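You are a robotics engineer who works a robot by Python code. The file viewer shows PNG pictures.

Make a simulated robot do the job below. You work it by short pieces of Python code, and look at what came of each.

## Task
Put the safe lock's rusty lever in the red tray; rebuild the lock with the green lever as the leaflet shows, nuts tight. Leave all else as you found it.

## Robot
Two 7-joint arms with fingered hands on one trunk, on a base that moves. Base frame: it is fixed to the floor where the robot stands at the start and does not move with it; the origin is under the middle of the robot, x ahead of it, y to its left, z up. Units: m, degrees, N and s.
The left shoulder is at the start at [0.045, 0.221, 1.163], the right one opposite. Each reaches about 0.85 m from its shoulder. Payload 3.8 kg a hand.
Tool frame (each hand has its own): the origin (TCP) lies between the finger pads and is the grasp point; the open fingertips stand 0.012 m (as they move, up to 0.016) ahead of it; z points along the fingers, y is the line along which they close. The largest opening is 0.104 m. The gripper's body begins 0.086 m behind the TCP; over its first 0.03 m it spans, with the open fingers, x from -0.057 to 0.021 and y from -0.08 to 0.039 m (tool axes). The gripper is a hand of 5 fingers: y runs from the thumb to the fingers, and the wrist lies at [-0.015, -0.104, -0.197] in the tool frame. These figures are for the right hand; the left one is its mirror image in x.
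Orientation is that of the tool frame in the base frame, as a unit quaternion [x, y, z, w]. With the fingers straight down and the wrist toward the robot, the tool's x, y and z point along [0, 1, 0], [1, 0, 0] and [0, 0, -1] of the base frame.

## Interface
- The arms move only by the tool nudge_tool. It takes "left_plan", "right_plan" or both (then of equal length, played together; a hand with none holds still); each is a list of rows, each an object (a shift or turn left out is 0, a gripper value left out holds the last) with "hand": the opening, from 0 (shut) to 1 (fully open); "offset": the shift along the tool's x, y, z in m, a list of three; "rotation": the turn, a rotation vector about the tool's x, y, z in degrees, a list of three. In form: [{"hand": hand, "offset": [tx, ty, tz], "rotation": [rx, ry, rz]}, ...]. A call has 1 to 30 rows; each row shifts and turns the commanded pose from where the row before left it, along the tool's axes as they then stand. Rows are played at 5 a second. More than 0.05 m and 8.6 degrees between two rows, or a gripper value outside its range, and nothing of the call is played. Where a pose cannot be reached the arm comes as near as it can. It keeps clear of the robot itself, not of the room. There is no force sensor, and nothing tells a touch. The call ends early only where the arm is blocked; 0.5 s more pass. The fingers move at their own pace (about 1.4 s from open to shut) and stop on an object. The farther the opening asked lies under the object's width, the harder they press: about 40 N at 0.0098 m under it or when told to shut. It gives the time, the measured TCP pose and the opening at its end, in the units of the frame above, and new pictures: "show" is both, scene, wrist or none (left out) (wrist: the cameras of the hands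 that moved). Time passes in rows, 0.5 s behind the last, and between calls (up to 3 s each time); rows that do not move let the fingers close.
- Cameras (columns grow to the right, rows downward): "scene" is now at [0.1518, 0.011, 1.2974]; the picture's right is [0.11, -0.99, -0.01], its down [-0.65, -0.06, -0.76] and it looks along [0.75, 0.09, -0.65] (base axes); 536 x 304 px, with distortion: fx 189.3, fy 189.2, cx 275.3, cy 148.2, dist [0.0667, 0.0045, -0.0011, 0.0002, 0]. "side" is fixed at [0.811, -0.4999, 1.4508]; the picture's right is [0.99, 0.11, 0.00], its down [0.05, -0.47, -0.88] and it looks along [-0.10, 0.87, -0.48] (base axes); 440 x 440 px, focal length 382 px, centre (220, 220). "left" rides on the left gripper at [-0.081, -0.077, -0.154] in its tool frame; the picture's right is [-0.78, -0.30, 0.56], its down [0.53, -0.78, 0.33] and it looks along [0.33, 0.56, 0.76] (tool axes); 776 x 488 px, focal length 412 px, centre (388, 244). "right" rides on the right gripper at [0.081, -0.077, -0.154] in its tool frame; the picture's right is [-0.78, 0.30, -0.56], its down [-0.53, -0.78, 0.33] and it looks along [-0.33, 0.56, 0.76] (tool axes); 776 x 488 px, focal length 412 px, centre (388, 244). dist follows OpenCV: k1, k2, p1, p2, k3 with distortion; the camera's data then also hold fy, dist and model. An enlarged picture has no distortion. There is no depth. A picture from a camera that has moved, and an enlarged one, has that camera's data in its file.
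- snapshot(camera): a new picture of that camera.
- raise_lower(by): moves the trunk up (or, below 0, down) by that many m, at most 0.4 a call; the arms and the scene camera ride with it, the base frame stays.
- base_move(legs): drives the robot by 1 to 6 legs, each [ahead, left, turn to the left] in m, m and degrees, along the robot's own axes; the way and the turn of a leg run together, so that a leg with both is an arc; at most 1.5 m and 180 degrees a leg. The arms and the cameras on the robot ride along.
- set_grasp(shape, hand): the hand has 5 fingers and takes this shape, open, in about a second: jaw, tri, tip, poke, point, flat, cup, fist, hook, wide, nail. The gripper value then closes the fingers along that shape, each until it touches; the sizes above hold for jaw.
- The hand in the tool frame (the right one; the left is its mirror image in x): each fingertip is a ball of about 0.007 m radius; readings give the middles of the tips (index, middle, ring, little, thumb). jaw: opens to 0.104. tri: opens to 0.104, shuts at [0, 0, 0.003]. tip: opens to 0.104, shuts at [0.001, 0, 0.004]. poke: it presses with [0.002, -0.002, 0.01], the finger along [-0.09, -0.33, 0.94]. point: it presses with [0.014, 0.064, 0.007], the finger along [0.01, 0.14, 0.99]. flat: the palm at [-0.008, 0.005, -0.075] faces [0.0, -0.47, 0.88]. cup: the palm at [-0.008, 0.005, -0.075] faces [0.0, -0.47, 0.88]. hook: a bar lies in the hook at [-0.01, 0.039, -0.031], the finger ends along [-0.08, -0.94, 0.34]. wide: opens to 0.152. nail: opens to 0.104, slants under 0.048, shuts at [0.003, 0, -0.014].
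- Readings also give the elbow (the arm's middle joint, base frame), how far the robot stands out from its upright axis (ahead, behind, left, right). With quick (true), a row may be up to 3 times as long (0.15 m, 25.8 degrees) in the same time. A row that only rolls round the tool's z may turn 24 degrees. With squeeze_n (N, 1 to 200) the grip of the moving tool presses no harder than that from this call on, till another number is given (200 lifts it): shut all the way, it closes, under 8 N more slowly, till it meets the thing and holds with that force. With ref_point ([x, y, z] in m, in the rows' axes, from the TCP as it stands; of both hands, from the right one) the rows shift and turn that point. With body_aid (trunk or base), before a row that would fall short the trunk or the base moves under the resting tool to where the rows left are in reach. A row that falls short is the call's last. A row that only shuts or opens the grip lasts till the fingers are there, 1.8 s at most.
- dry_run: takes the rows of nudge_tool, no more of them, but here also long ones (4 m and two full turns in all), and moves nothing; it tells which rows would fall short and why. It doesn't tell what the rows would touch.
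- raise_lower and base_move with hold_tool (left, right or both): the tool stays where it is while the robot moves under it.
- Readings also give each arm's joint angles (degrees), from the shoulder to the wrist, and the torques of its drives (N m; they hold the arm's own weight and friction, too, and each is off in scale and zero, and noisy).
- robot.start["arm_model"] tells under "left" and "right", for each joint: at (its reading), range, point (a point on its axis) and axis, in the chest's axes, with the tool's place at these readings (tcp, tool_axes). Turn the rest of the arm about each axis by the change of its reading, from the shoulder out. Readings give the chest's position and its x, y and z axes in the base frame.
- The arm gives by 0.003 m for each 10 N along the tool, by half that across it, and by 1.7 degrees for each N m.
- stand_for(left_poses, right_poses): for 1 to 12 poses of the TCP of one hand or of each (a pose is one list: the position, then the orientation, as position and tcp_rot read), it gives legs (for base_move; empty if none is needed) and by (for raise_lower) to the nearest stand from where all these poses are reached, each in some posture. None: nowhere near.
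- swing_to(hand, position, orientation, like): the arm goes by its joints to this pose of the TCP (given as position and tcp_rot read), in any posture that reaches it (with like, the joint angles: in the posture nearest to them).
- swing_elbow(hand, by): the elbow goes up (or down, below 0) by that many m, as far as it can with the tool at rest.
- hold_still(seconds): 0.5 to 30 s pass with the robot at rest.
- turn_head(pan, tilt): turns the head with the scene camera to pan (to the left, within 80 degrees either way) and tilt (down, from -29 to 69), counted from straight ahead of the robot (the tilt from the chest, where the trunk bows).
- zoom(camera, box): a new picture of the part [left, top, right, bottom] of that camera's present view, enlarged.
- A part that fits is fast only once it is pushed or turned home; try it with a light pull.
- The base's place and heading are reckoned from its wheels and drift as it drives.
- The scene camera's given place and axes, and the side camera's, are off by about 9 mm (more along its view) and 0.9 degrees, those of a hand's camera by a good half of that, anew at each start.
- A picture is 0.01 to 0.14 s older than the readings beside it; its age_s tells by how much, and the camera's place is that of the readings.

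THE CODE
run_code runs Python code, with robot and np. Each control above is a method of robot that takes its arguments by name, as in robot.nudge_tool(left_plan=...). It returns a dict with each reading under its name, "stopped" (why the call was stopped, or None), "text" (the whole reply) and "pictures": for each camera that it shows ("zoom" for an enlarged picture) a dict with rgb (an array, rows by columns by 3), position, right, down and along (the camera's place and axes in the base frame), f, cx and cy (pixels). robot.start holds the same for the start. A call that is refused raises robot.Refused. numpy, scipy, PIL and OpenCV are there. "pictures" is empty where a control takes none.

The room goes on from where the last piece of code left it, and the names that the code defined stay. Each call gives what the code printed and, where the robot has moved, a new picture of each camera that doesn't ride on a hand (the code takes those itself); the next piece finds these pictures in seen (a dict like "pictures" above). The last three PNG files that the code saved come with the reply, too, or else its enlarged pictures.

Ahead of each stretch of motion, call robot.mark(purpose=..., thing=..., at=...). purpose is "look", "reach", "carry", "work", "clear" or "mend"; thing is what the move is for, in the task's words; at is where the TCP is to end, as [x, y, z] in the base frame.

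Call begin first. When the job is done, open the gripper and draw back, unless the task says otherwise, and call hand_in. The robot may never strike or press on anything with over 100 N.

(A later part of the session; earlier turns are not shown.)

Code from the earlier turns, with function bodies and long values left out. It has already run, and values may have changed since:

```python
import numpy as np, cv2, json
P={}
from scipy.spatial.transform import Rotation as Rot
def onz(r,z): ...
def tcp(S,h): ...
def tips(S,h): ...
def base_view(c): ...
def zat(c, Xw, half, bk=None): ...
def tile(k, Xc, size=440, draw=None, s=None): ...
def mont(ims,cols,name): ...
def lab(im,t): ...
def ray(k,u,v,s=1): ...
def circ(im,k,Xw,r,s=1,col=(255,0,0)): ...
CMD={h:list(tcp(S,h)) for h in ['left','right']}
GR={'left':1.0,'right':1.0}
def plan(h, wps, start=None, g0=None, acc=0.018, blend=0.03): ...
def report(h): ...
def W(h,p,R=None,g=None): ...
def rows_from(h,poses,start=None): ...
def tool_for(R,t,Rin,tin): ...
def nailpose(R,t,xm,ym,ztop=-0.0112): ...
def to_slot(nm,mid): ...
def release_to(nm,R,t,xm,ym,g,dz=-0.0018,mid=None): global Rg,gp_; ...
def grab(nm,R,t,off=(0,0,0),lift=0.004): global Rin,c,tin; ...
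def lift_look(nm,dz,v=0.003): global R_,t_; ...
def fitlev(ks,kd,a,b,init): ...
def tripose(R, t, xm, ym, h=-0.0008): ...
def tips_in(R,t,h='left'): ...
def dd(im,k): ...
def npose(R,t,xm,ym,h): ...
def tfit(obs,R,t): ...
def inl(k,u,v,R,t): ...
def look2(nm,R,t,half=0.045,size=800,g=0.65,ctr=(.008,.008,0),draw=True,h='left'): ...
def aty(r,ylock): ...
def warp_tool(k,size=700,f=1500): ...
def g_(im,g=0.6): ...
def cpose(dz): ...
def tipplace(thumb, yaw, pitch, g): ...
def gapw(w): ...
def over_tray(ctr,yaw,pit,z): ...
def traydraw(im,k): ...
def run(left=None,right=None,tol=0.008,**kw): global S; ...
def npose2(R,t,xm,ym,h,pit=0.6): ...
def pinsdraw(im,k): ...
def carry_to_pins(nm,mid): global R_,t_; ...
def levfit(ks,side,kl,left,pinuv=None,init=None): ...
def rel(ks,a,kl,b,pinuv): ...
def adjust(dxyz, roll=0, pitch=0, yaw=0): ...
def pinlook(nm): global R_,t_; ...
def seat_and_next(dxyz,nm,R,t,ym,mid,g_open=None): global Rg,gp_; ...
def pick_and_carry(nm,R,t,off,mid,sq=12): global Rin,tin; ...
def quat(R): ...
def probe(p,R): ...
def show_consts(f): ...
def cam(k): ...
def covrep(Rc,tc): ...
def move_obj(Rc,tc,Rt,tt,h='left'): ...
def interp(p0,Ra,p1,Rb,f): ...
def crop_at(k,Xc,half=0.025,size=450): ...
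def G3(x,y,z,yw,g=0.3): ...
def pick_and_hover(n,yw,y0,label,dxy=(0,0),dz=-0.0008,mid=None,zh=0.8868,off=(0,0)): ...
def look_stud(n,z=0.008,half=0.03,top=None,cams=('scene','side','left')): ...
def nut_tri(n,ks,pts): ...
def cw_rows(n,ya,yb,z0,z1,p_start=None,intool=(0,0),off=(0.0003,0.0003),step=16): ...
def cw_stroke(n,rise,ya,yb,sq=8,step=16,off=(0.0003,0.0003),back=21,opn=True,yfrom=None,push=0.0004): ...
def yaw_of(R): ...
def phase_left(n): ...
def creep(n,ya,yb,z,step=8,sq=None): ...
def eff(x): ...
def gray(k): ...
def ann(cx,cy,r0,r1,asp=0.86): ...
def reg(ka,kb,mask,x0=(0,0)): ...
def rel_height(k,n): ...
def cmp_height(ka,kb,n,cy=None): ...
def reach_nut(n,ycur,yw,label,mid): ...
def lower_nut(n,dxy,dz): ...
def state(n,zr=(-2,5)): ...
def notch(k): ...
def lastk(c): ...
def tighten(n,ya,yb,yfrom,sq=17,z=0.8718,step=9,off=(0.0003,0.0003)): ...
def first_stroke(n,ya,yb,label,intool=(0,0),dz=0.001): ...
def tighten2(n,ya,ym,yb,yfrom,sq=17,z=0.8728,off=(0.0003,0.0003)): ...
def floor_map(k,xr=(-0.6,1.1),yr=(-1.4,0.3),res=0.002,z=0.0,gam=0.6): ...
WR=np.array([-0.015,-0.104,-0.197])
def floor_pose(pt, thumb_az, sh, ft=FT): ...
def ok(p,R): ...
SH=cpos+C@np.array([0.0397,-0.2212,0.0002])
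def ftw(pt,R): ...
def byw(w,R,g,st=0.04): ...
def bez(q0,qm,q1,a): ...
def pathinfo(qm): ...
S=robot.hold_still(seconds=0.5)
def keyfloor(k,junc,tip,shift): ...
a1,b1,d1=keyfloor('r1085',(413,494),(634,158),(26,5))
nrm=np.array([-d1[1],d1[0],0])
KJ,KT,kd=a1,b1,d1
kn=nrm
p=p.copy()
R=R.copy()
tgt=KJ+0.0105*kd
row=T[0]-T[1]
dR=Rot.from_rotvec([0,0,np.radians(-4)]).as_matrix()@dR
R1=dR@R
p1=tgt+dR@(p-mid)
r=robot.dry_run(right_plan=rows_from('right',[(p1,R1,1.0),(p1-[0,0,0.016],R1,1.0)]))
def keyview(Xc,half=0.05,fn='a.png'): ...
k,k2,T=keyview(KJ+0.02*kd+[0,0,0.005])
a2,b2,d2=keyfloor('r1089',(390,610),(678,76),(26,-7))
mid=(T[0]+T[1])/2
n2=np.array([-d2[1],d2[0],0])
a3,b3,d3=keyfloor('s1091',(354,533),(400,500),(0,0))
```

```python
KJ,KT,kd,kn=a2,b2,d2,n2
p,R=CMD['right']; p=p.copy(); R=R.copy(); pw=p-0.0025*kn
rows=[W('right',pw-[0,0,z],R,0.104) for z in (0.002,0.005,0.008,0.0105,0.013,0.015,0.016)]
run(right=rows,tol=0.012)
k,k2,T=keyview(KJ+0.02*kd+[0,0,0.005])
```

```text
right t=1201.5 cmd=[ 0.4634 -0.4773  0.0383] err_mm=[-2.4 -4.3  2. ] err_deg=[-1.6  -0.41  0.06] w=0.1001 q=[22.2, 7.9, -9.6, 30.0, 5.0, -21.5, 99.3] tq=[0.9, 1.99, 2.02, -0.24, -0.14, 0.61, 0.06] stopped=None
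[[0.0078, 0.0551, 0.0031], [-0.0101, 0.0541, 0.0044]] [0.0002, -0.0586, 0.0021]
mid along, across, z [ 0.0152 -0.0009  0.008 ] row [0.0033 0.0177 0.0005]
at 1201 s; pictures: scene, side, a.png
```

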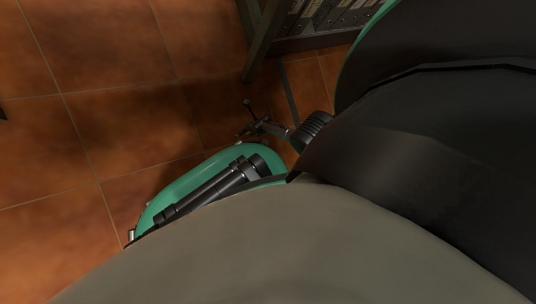

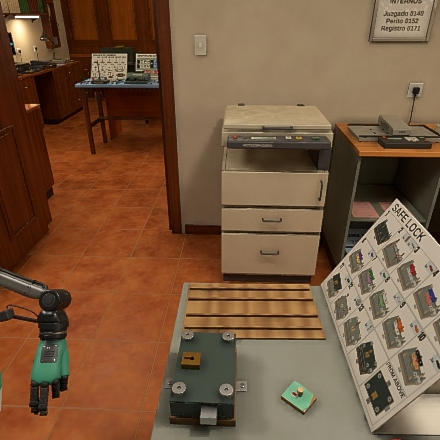

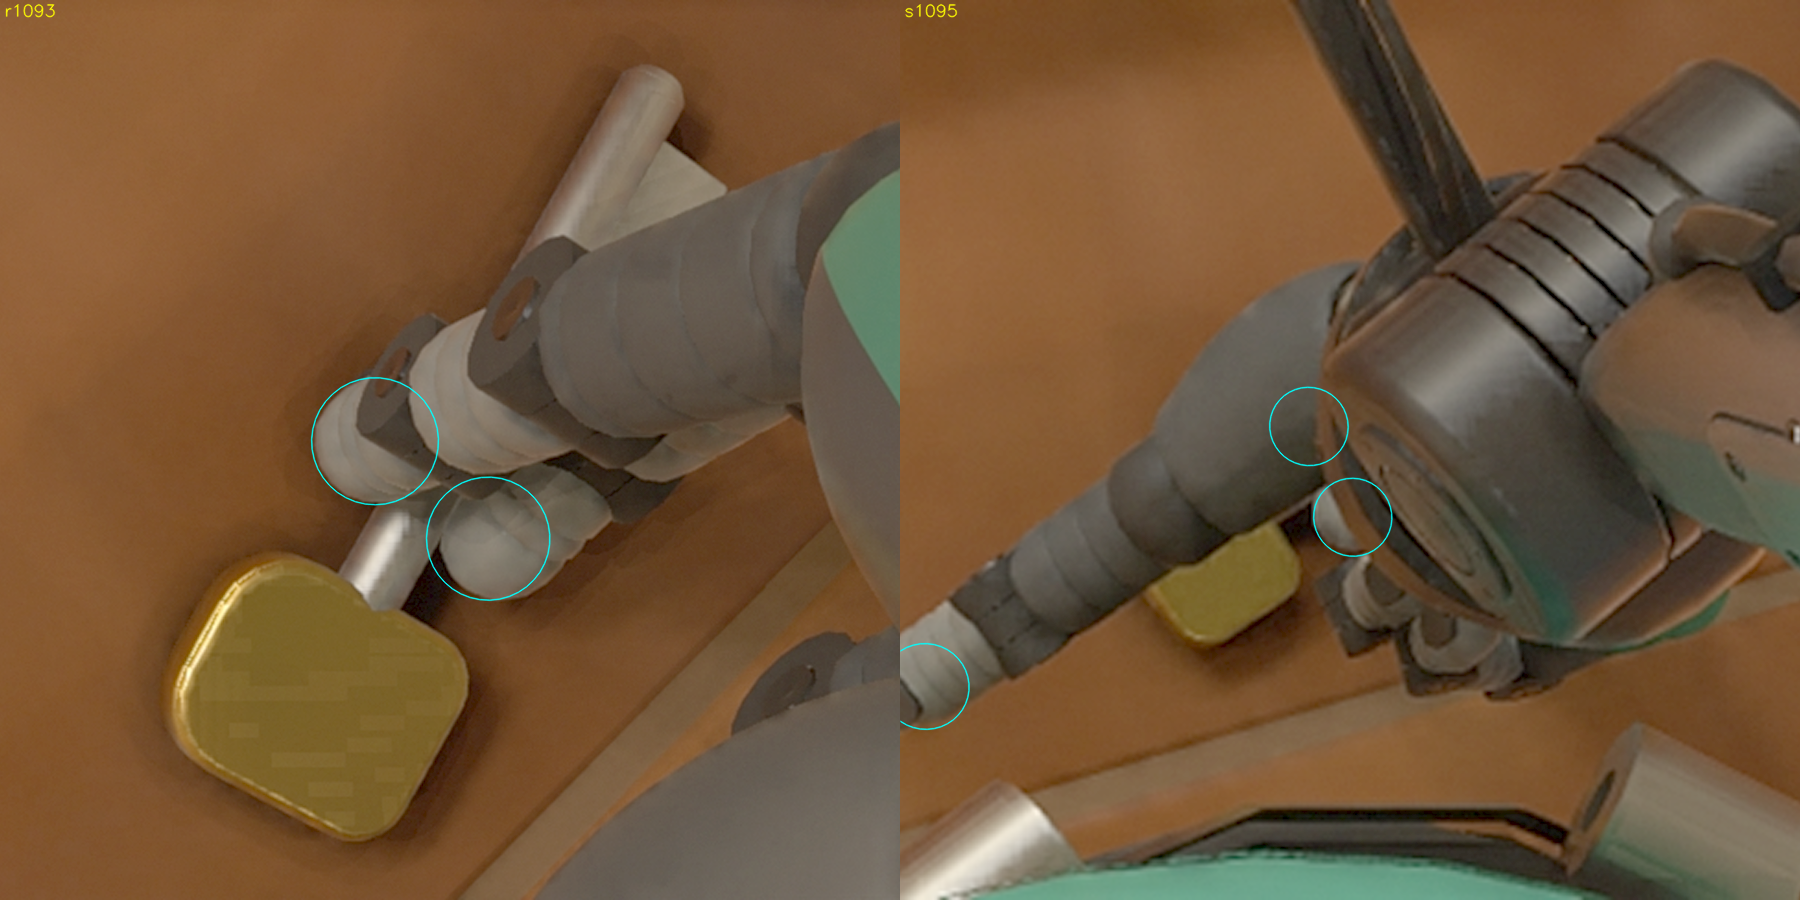

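```python
pA,RA=CMD['right'][0].copy(),CMD['right'][1].copy()
def arc(a):
    a=np.radians(a); a0=np.radians(3.2)
    return pA+kd*0.0545*(np.cos(a0)-np.cos(a))+np.array([0,0,0.0545*(np.sin(a)-np.sin(a0))])
run(right=[W('right',arc(a),RA,0.104) for a in (7,12,18,25,32)],tol=0.012)
k,k2,T=keyview(KJ+0.02*kd+[0,0,0.02],half=0.055)
```

```text
right t=1203.0 cmd=[ 0.4666 -0.4849  0.0641] err_mm=[-3.3  1.6  0.3] err_deg=[0.11 0.4  0.23] w=0.1037 q=[12.9, 11.1, -8.9, 48.0, 10.2, -29.8, 96.1] tq=[0.22, 4.03, 2.17, 2.76, -0.09, 0.17, 0.01] stopped=None
[[0.0081, 0.0585, 0.0026], [-0.008, 0.0606, 0.004]] [0.0002, -0.0586, 0.0021]
mid along, across, z [0.021  0.0014 0.0282] row [0.0006 0.0161 0.0022]
at 1203 s; pictures: scene, side, a.png
```

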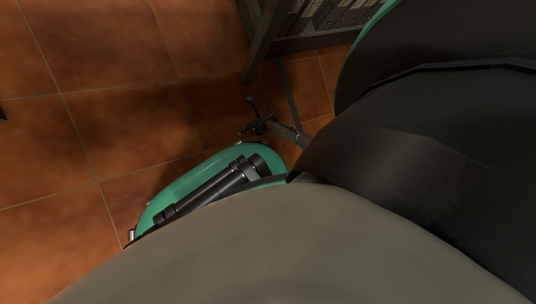

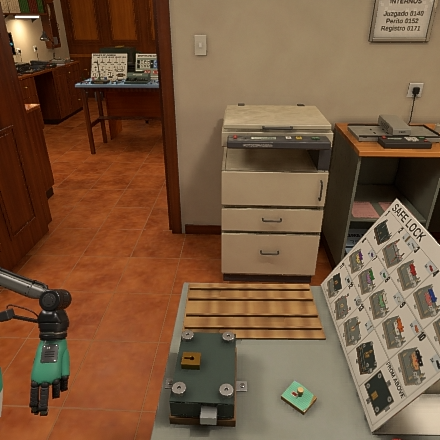

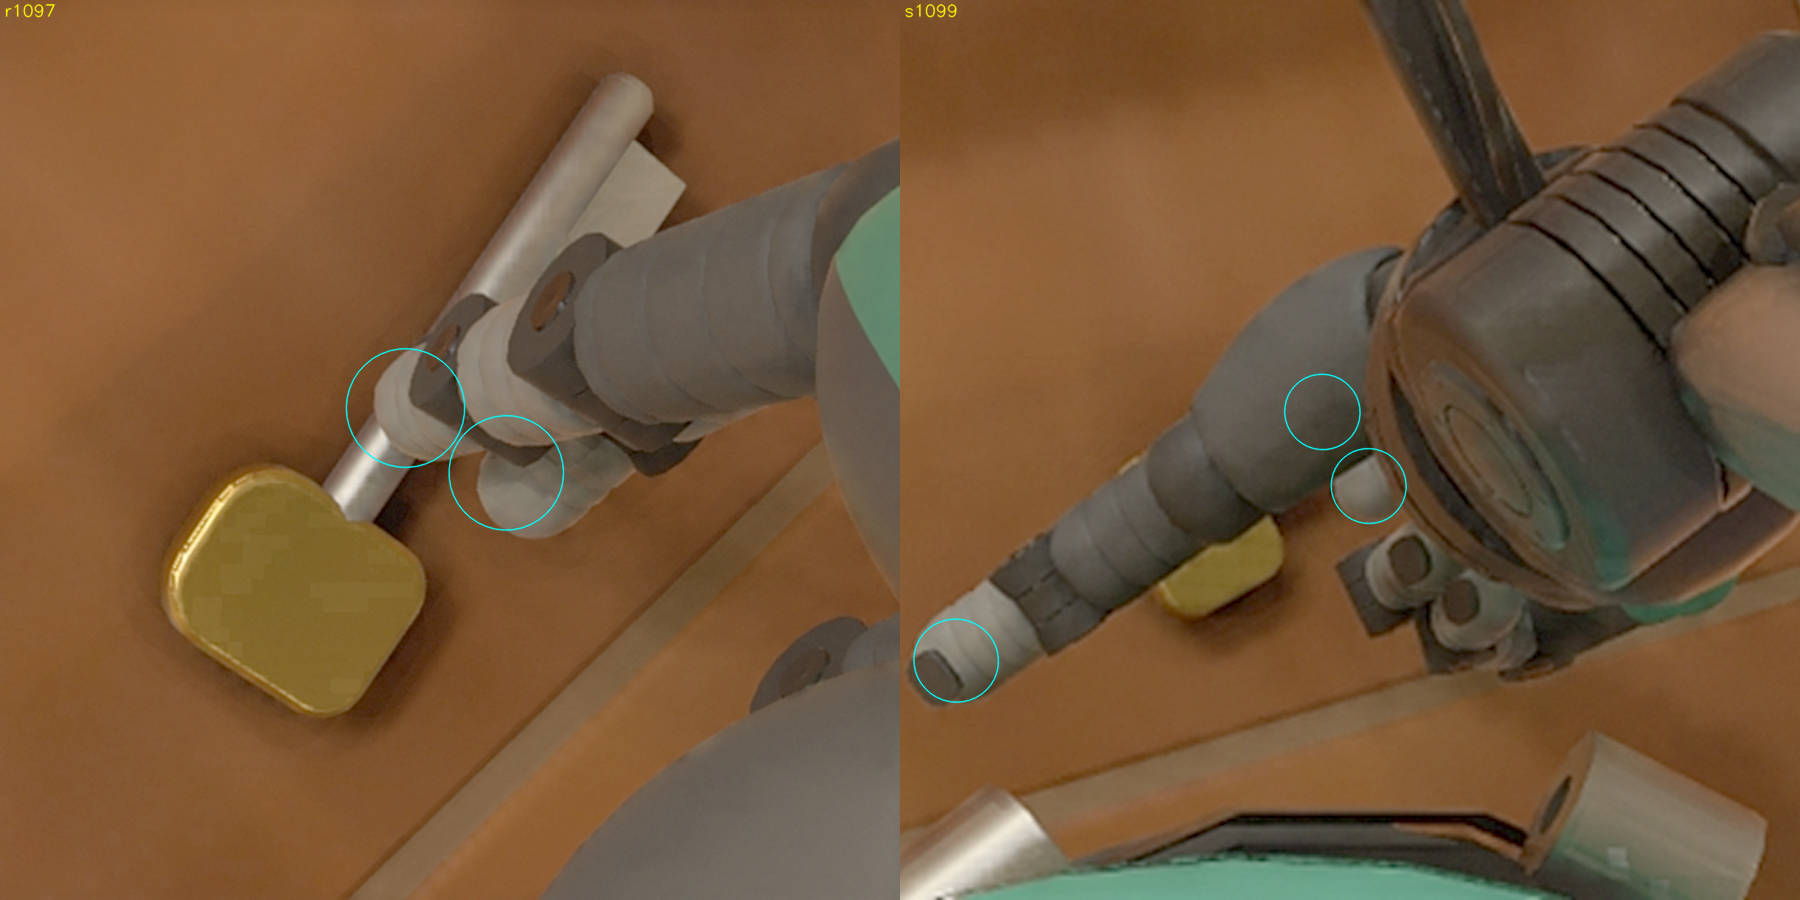

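```python
keyfloor('r1089',(390,610),(678,76),(26,-7)); keyfloor('r1093',(372,603),(655,72),(8,-1)); keyfloor('r1097',(346,510),(627,80),(28,2))
ims=[]
for Xc,hf in (((0.70,-0.77,0),0.09),((0.72,-0.56,0.02),0.07),((0.50,-0.78,0),0.07)):
    k=zat('scene',np.array(Xc),hf); im=g_(tile(k,None,600),0.45); lab(im,k); ims.append(im)
mont(ims,3,'a.png')
k=base_view('right'); im=g_(cv2.resize(np.asarray(P[k]['rgb']).astype(np.uint8),None,fx=2,fy=2,interpolation=cv2.INTER_CUBIC),0.55); mont([im],1,'b.png')
```

```text
junction [ 0.4677 -0.5098  0.004 ] tip [ 0.4941 -0.5734  0.004 ] len 0.0688 az -67.4
junction [ 0.4665 -0.5108  0.004 ] tip [ 0.4923 -0.5749  0.004 ] len 0.0692 az -68.1
junction [ 0.4747 -0.5134  0.004 ] tip [ 0.4952 -0.5787  0.004 ] len 0.0684 az -72.5
at 1203 s; pictures: a.png, b.png
```

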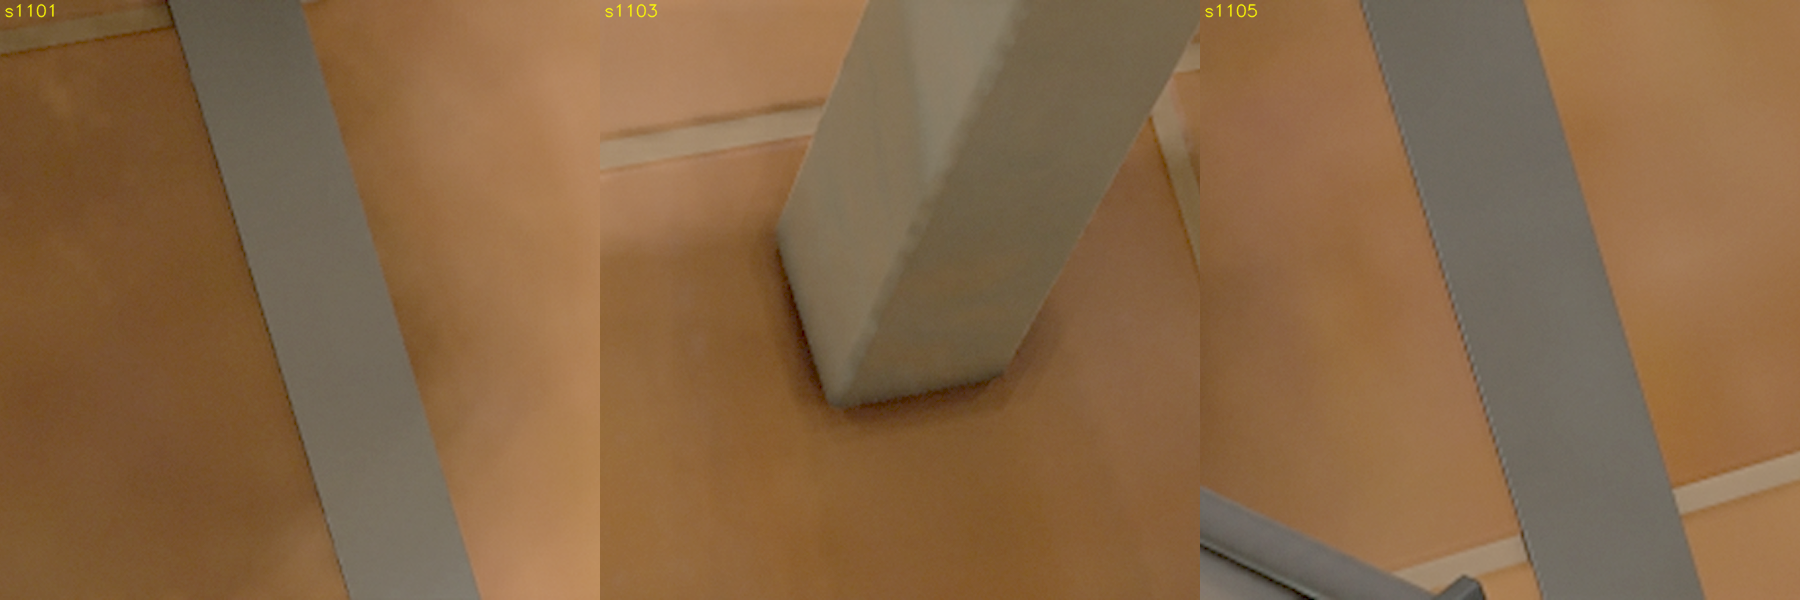

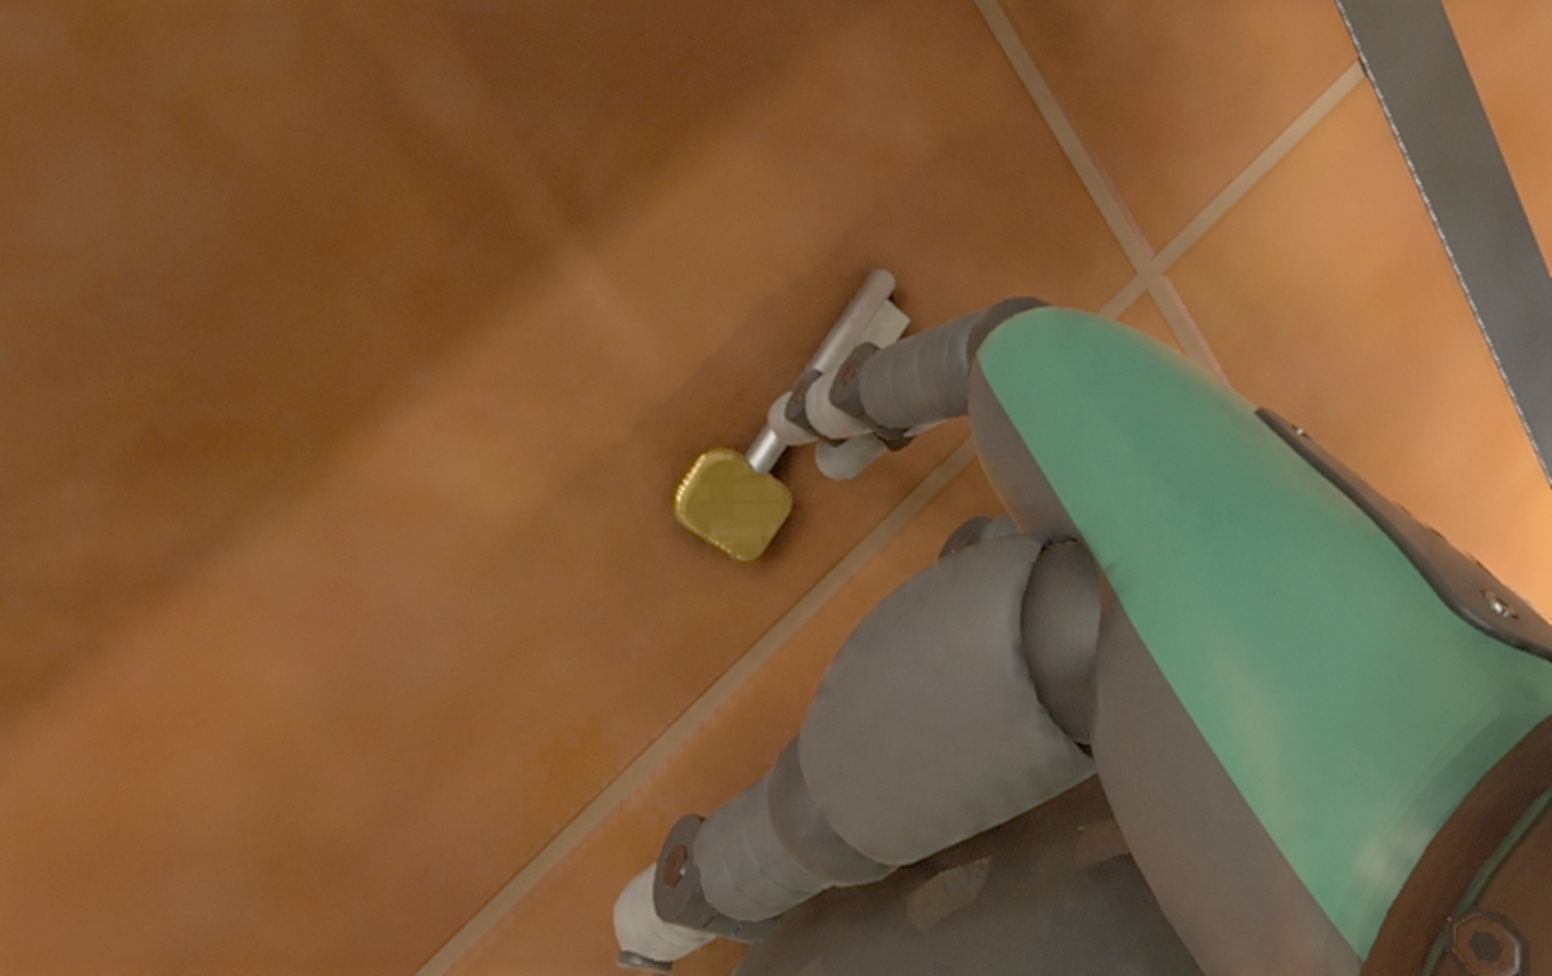

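```python
S=robot.set_grasp(shape='wide',hand='right'); GR['right']=1.0
S=robot.hold_still(seconds=0.5)
print(S['right_gripper_width'],S['right_fingertips']); report('right')
k,k2,T=keyview(KJ+0.03*kd+[0,0,0.02],half=0.07)
print(np.round(T,4))
```

```text
0.1518 [[0.0063, 0.0821, -0.0154], [-0.0112, 0.0828, -0.0118], [-0.0272, 0.0824, -0.0164], [-0.0462, 0.0758, -0.0359], [0.0004, -0.0841, -0.0163]]
right t=1204.4 cmd=[ 0.4666 -0.4849  0.0641] err_mm=[-3.5  1.5  0.1] err_deg=[0.11 0.4  0.23] w=0.1518 q=[13.0, 11.1, -8.9, 47.9, 10.3, -29.8, 96.0] tq=[0.04, 3.23, 1.9, 2.83, -0.19, 0.08, 0.07] stopped=None
[[0.0063, 0.0821, -0.0154], [-0.0112, 0.0828, -0.0118]] [0.0004, -0.0841, -0.0163]
mid along, across, z [ 0.0491 -0.004   0.0291] row [0.0031 0.0173 0.0032]
[[ 0.4914 -0.5548  0.0308]
 [ 0.4742 -0.5586  0.0275]
 [ 0.4596 -0.5654  0.0317]
 [ 0.4432 -0.5762  0.0516]
 [ 0.4461 -0.4254  0.1249]]
at 1204 s; pictures: scene, side, a.png
```

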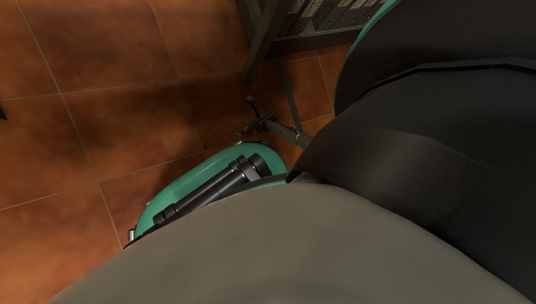

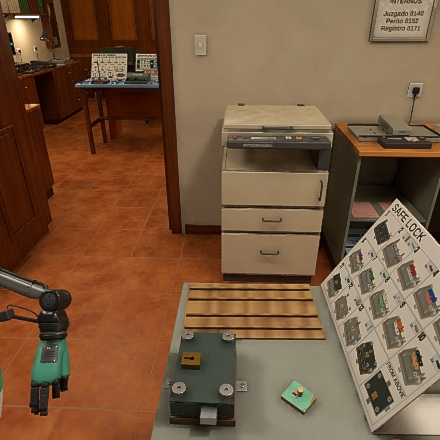

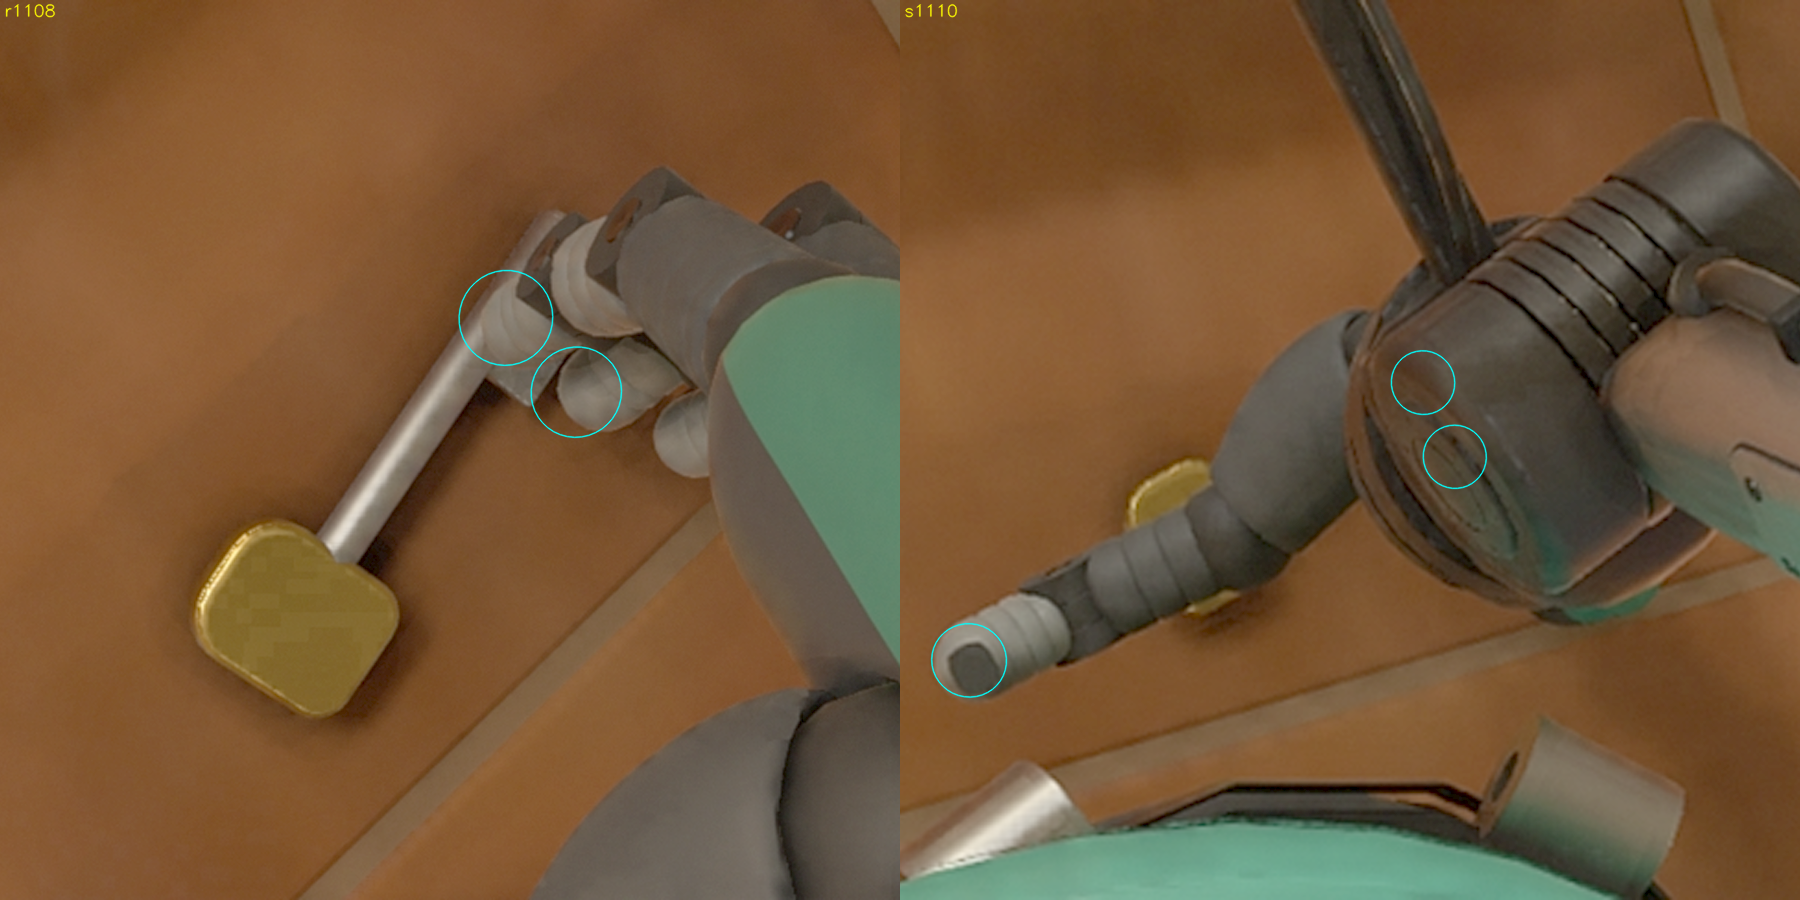

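```python
def on_tool_x(k,uv,shift,x,pR):
    p,R=pR; o,d=ray(k,uv[0]-shift[0],uv[1]-shift[1]); o=(o-p)@R; d=d@R; t=(x-o[0])/d[0]; return o+t*d
pR=tcp(S,'right')
for nm,uv,x in (('tip',(528,317),0.0063),('DIP',(537,266),0.0063+0.008),('PIP',(623,220),0.0063+0.0088)):
    print(nm,np.round(on_tool_x('r1108',uv,(24,-3),x,pR),4))
for nm,uv,x in (('tip',(432,403),0.0081),('DIP',(446,345),0.0081+0.008),('PIP',(553,298),0.0081+0.0088)):
    print('tri',nm,np.round(on_tool_x('r1097',uv,(28,2),x,pR),4))
a4,b4,d4=keyfloor('r1108',(337,553),(553,215),(24,-3))
```

```text
tip [ 0.0063  0.0817 -0.0153]
DIP [ 0.0143  0.0753 -0.0292]
PIP [ 0.0151  0.0673 -0.0501]
tri tip [0.0081 0.0605 0.004 ]
tri DIP [ 0.0161  0.0537 -0.0132]
tri PIP [ 0.0169  0.0457 -0.0364]
junction [ 0.4744 -0.5129  0.004 ] tip [ 0.4954 -0.5772  0.004 ] len 0.0677 az -71.9
at 1204 s; pictures: none, as the robot has not moved
```

```python
KJ,KT,kd=a4,b4,d4; kn=np.array([-kd[1],kd[0],0])
pm,Rm=tcp(S,'right'); p,R=CMD['right']
fi=np.array([0.0062,0.0823,-0.0145]); fm=np.array([-0.0111,0.0827,-0.0125]); FW=(fi+fm)/2
rowt=(fi-fm)/np.linalg.norm(fi-fm)
dt=(FW-WR)/np.linalg.norm(FW-WR)
tgt=KJ+0.0105*kd; tgt[2]=0.018
dw=tgt-SH; dw/=np.linalg.norm(dw)
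R1=Rot.align_vectors([kn,dw],[rowt,dt],weights=[100,1])[0].as_matrix()
R1=Rot.from_rotvec(kn*np.radians(0)).as_matrix()@R1
print('change',np.round(Rot.from_matrix(R1@R.T).as_rotvec(degrees=True)@np.array([kd,kn,[0,0,1]]).T,1))
e=np.array([-0.0038,0.0013,0.0])
p1=tgt-R1@FW-e
print('thumb',np.round(p1+e+R1@[0,-0.084,-0.016],3),'reach left',0.6227-np.linalg.norm(p1+e-[0,0,0.011]+R1@WR-SH))
r=robot.dry_run(right_plan=rows_from('right',[(p1+[0,0,0.01],R1,1.0),(p1,R1,1.0),(p1-[0,0,0.014],R1,1.0)])); print(r['text'][:200])
```

```text
change [-5.9  6.3  4.2]
thumb [ 0.445 -0.401  0.127] reach left 0.007874958486047245
every row is in reach
right fingertips at the last pose, as now bent (base frame): [[0.485, -0.521, 0.003], [0.469, -0.527, 0.004], [0.456, -0.535, 0.008], [0.443, -0.548, 0.029], [0.444, -0.402, 0.11
at 1204 s; pictures: scene, side
```

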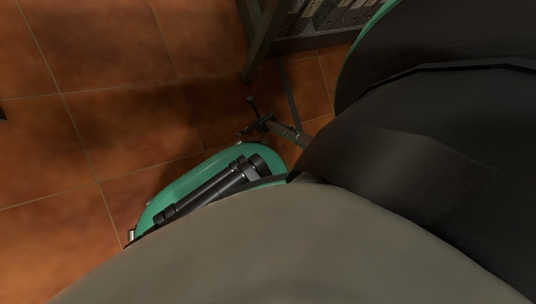

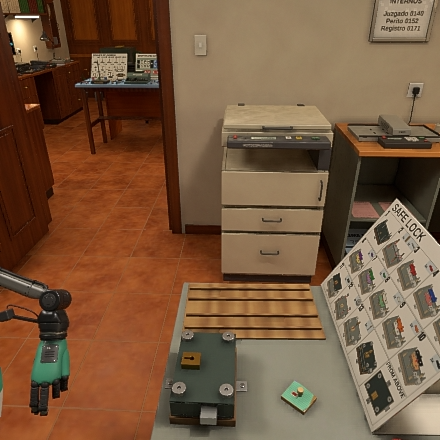

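```python
run(right=plan('right',[(p1+[0,0,0.006],R1,0.104,0.012),(p1,R1,0.104,0.005)],blend=0.005),tol=0.012)
k,k2,T=keyview(KJ+0.02*kd+[0,0,0.005])
```

```text
right t=1205.9 cmd=[ 0.4617 -0.455   0.0606] err_mm=[-4.8  0.5 -0.2] err_deg=[0.06 0.06 0.06] w=0.1518 q=[19.7, 10.8, -12.3, 40.5, 22.7, -34.3, 83.3] tq=[0.67, 2.73, 2.03, 3.27, -0.26, -0.06, 0.12] stopped=None
[[0.0063, 0.0821, -0.0154], [-0.0112, 0.0828, -0.0118]] [0.0004, -0.0841, -0.0163]
mid along, across, z [ 0.0109 -0.0011  0.0178] row [0.0008 0.0178 0.0014]
at 1206 s; pictures: scene, side, a.png
```

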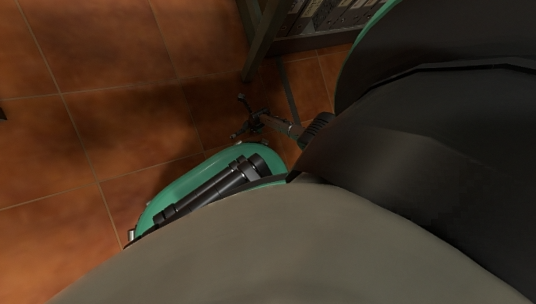

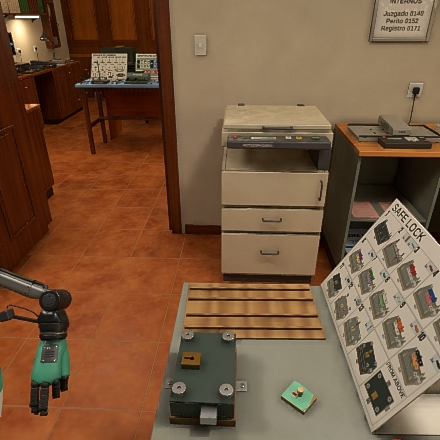

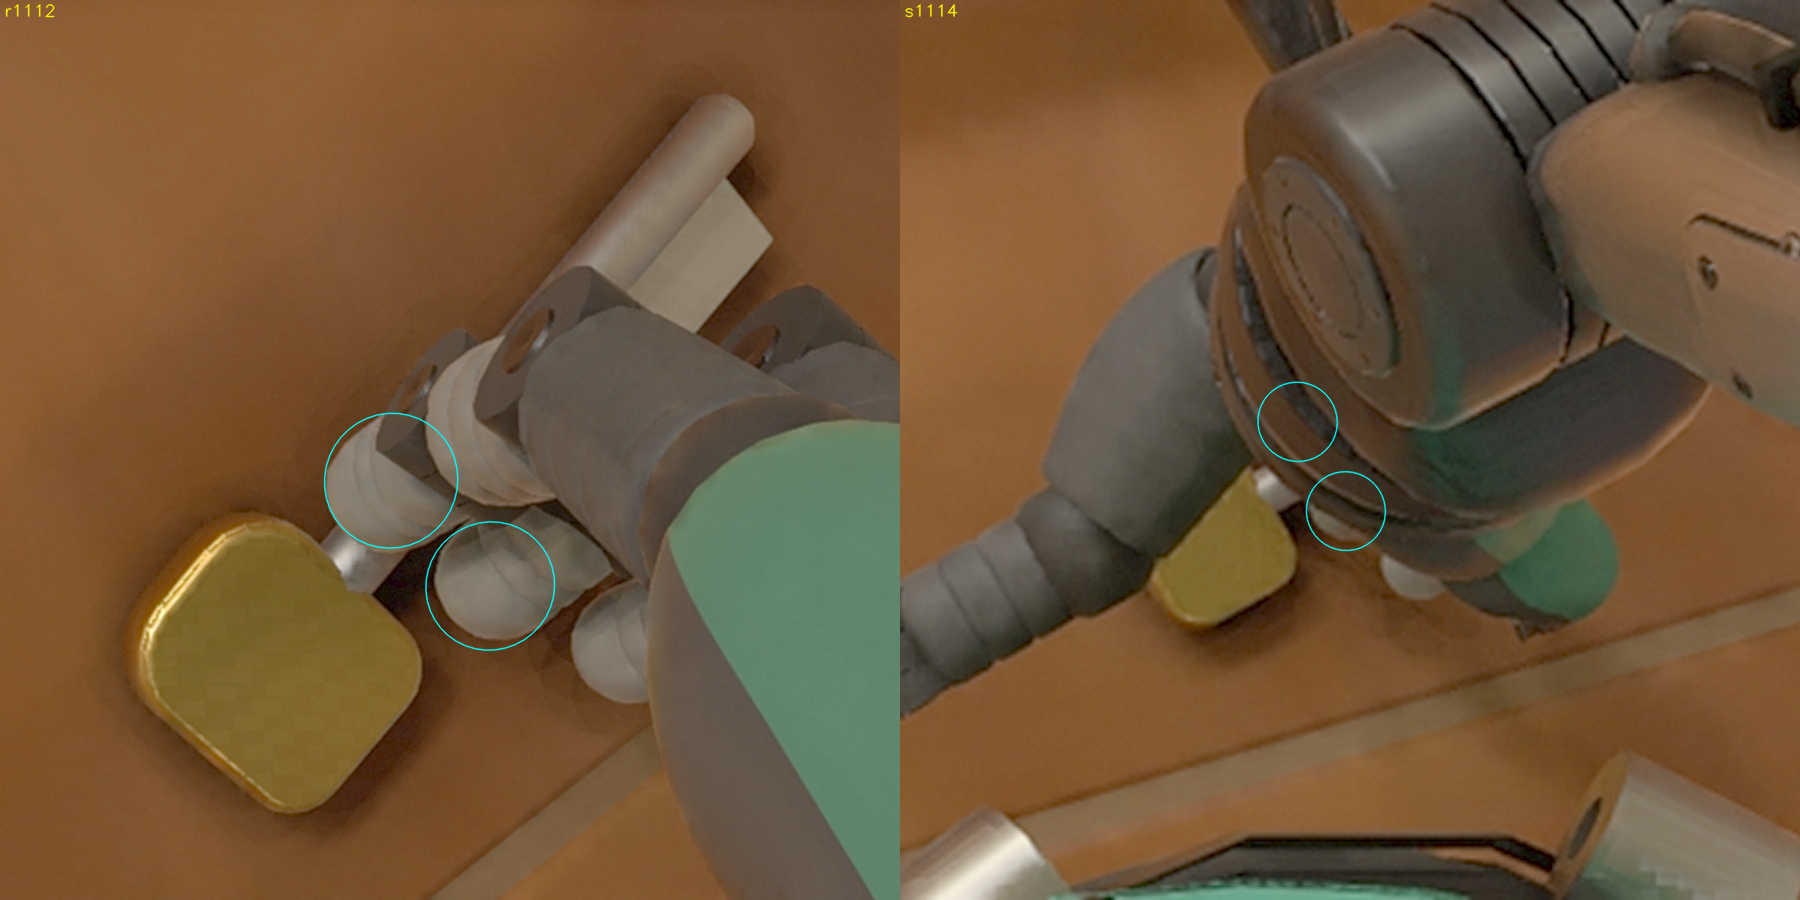

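```python
a5,b5,d5=keyfloor('r1112',(350,576),(738,108),(3,-3)); n5=np.array([-d5[1],d5[0],0])
mid=(T[0]+T[1])/2; al,ac=(mid-a5)@d5,(mid-a5)@n5; print('along, across',al,ac)
KJ,KT,kd,kn=a5,b5,d5,n5
p,R=CMD['right']; p=p.copy(); R=R.copy()
pw=p-ac*kn+(0.0095-al)*kd          # mid at along 0.0095, z 0.0178
base=pw-np.array([0,0,0.0178])      # tool position when the mid is at z=0
d=0.0683-0.0105; r0=np.hypot(d,0.007)
def arc2(a,dr=0): 
    a=np.radians(a); return base+kd*(d-(r0+dr)*np.cos(a))+np.array([0,0,(r0+dr)*np.sin(a)])
rows=[W('right',base+[0,0,z],R,0.104) for z in (0.016,0.012,0.008,0.005,0.0043,0.0043)]
rows+=[W('right',arc2(a,dr),R,0.104) for a,dr in ((22,0.001),(50,0.003),(80,0.003),(104,0.001),(112,-0.002))]
r=robot.dry_run(right_plan=rows_from('right',rows)); print(r['text'][:100])
assert 'every row' in r['text']
run(right=rows,tol=0.012)
k,k2,T=keyview(KT+[0,0,0.04],half=0.075)
```

```text
junction [ 0.4732 -0.5158  0.004 ] tip [ 0.4929 -0.5812  0.004 ] len 0.0683 az -73.2
along, across 0.008532394802172083 0.0010862051429910047
every row is in reach
right fingertips at the last pose, as now bent (base frame): [[0.508, -0.597, 
right t=1208.6 cmd=[ 0.4837 -0.5317  0.095 ] err_mm=[-3.7 -0.2 -0.6] err_deg=[0.26 0.36 0.02] w=0.1512 q=[12.7, 21.0, -10.1, 52.2, 34.4, -40.3, 76.5] tq=[0.07, 6.41, 3.38, 3.08, -0.25, -0.13, 0.08] stopped=None
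[[0.0065, 0.083, -0.0144], [-0.0099, 0.0837, -0.013]] [0.0004, -0.0841, -0.0163]
mid along, across, z [0.0898 0.0014 0.0508] row [-0.0009  0.0164 -0.0002]
at 1209 s; pictures: scene, side, a.png
```

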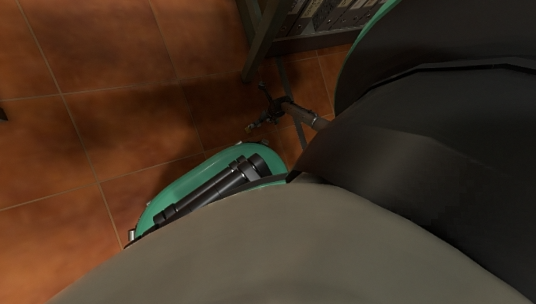

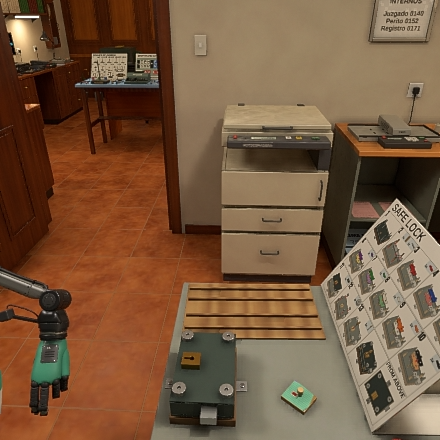

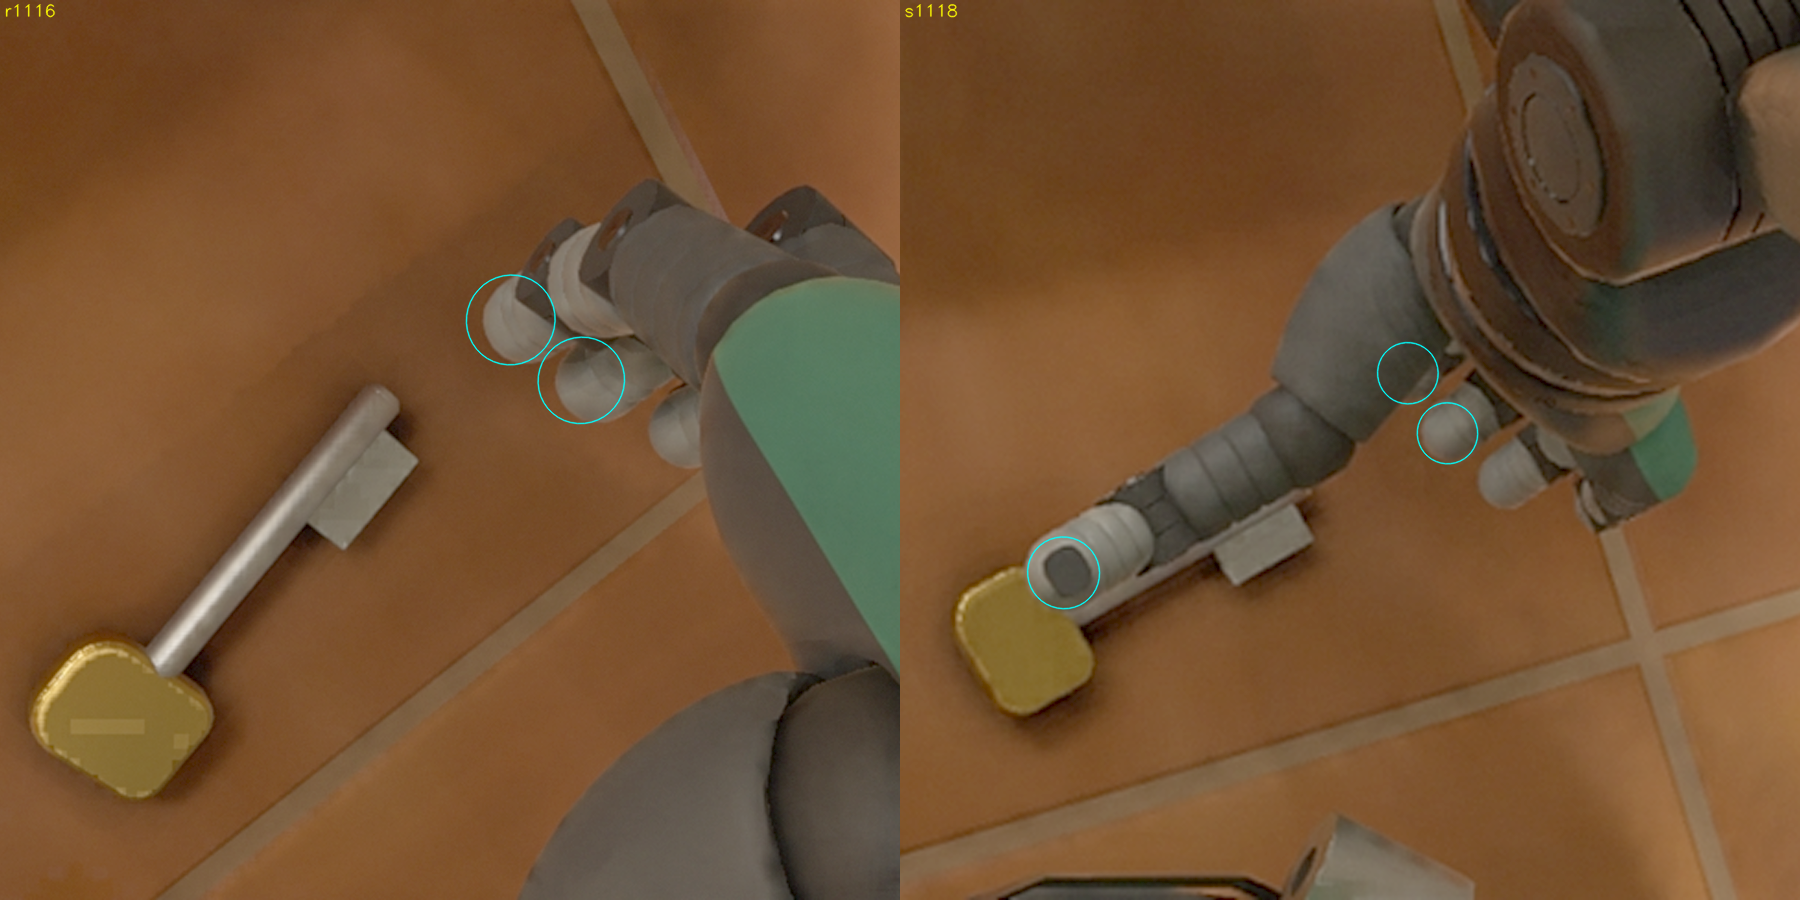

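```python
LEG=[onz(ray('s1103',*uv),0) for uv in ((238,408),(404,375),(177,240))]; print(np.round(LEG,4))
a6,b6,d6=keyfloor('r1116',(158,666),(386,392),(14,0)); keyfloor('s1118',(172,612),(404,486),(0,0))
KJ,KT,kd=a6,b6,d6; kn=np.array([-kd[1],kd[0],0])
nest=KJ+0.033*kd-0.0125*kn; print('nest',nest)
FP=np.array([0.014,0.063,0.0])
for az in (20,0,-20):
    for z in (0.03,0.0085):
        p,R=floor_pose(np.array([nest[0],nest[1],z]),az,SH,FP)
        p0,R0_=CMD['right']
        r=robot.dry_run(right_plan=rows_from('right',[(*interp(p0+[0,0,0.02],R0_,p+[0,0,0.05],R,0.5),1.0),(p+[0,0,0.03],R,1.0),(p,R,1.0)])); print(az,z,r['text'][:200].split('\n')[0])
```

```text
[[ 0.7056 -0.5455  0.    ]
 [ 0.7081 -0.5867  0.    ]
 [ 0.7459 -0.5414  0.    ]]
junction [ 0.4753 -0.5154  0.004 ] tip [ 0.495  -0.5815  0.004 ] len 0.069 az -73.4
junction [ 0.4758 -0.5189  0.004 ] tip [ 0.4934 -0.5822  0.004 ] len 0.0657 az -74.5
nest [ 0.4727 -0.5506  0.004 ]
20 0.03 every row is in reach
20 0.0085 every row is in reach
0 0.03 right hand would fall short: row 2 (row 2: the arm would meet the robot's body; short by 0.002 m and 4.0 degrees; another posture of the arm reaches the last pose; with body_aid the robot looks for a 
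0 0.0085 every row is in reach
-20 0.03 right hand would fall short: row 2, 3 (row 2: the arm would meet the robot's body; short by 0.006 m and 15.0 degrees; another posture of the arm reaches the last pose; with body_aid the robot looks fo
-20 0.0085 right hand would fall short: row 2, 3 (row 2: the arm would meet the robot's body; short by 0.007 m and 13.0 degrees; another posture of the arm reaches the last pose; with body_aid the robot looks fo
at 1209 s; pictures: scene, side
```

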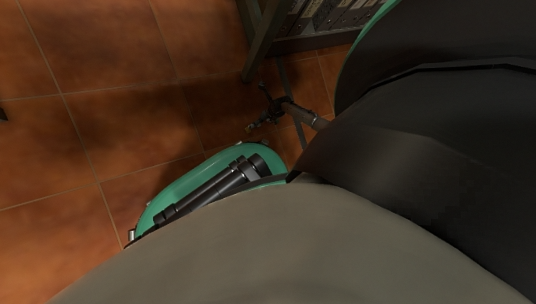

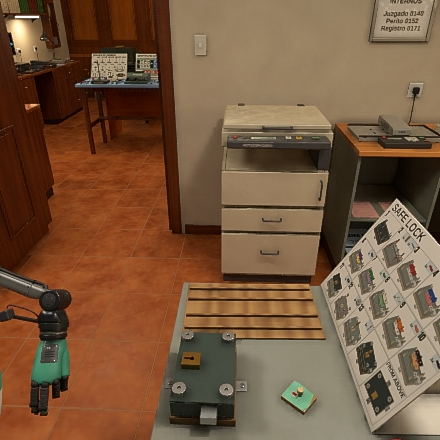

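```python
S=robot.set_grasp(shape='point',hand='right'); GR['right']=1.0
print(S['right_fingertips'])
p0,R0_=CMD['right']; e=np.array([-0.004,0.0005,0.0])
p1,R1=floor_pose(np.array([nest[0],nest[1],0.021]),25,SH,FP); p1=p1-e
pm_,Rm_=floor_pose(np.array([0.492,-0.575,0.05]),65,SH,FP)
rows=plan('right',[(pm_-e,Rm_,0.104,0.02),(p1+[0,0,0.012],R1,0.104,0.015),(p1,R1,0.104,0.006)],blend=0.01)
r=robot.dry_run(right_plan=rows_from('right',rows)); print(r['text'][:200].split('\n')[0]); assert 'every row' in r['text']
run(right=rows,tol=0.012)
k,k2,T=keyview(KJ+0.03*kd+[0,0,0.005],half=0.06); print(np.round(T,4))
```

```text
[[0.014, 0.0681, -0.0026], [-0.0089, -0.0086, -0.0519], [-0.0257, -0.0102, -0.0604], [-0.0372, -0.0112, -0.0603], [0.0265, 0.0384, -0.0237]]
Traceback (most recent call last):
  File "code280", line 7, in <module>
    r=robot.dry_run(right_plan=rows_from('right',rows)); print(r['text'][:200].split('\n')[0]); assert 'every row' in r['text']
Refused: the rows must be a list of 1 to 30 entries
at 1210 s; pictures: scene, side
```

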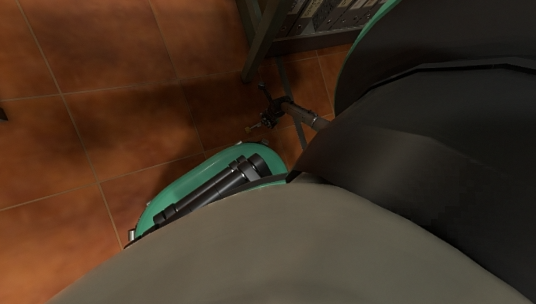

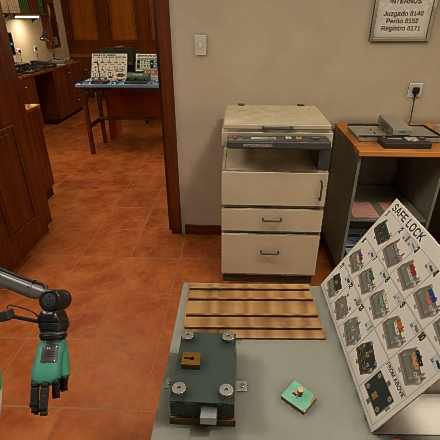

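```python
S=robot.hold_still(seconds=0.5); print(S['right_fingertips']); FP=np.array(S['right_fingertips'][0])
p1,R1=floor_pose(np.array([nest[0],nest[1],0.021]),25,SH,FP); p1=p1-e
pm_,Rm_=floor_pose(np.array([0.492,-0.575,0.05]),65,SH,FP)
rows=plan('right',[(pm_-e,Rm_,0.104,0.03),(p1+[0,0,0.012],R1,0.104,0.025),(p1,R1,0.104,0.007)],blend=0.01); print(len(rows))
r=robot.dry_run(right_plan=rows_from('right',rows[:-1:2]+rows[-1:])); print(r['text'][:200].split('\n')[0]); assert 'every row' in r['text']
run(right=rows,tol=0.012)
k,k2,T=keyview(KJ+0.03*kd+[0,0,0.005],half=0.06); print(np.round(T,4))
```

```text
[[0.0136, 0.0632, -0.0001], [-0.0098, -0.0072, -0.057], [-0.024, -0.0097, -0.0631], [-0.0374, -0.0104, -0.0659], [0.0182, 0.0331, -0.0264]]
21
every row is in reach
right t=1215.3 cmd=[ 0.5113 -0.519   0.0652] err_mm=[-4.3 -0.9 -1.3] err_deg=[0.28 0.38 0.21] w=0.096 q=[13.8, 2.9, 12.1, 42.6, 22.1, -20.2, 144.4] tq=[0.16, 3.61, 1.44, 2.96, -0.09, 0.25, 0.07] stopped=None
[[0.0136, 0.0632, -0.0001], [-0.0098, -0.0072, -0.057]] [0.0179, 0.0318, -0.0268]
mid along, across, z [ 0.0212 -0.0102  0.0646] row [ 0.0259 -0.0064 -0.0896]
[[ 0.4722 -0.5519  0.0198]
 [ 0.471  -0.5253  0.1094]
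 [ 0.4621 -0.5129  0.1148]
 [ 0.4544 -0.5027  0.1176]
 [ 0.4771 -0.5537  0.0609]]
at 1215 s; pictures: scene, side, a.png
```

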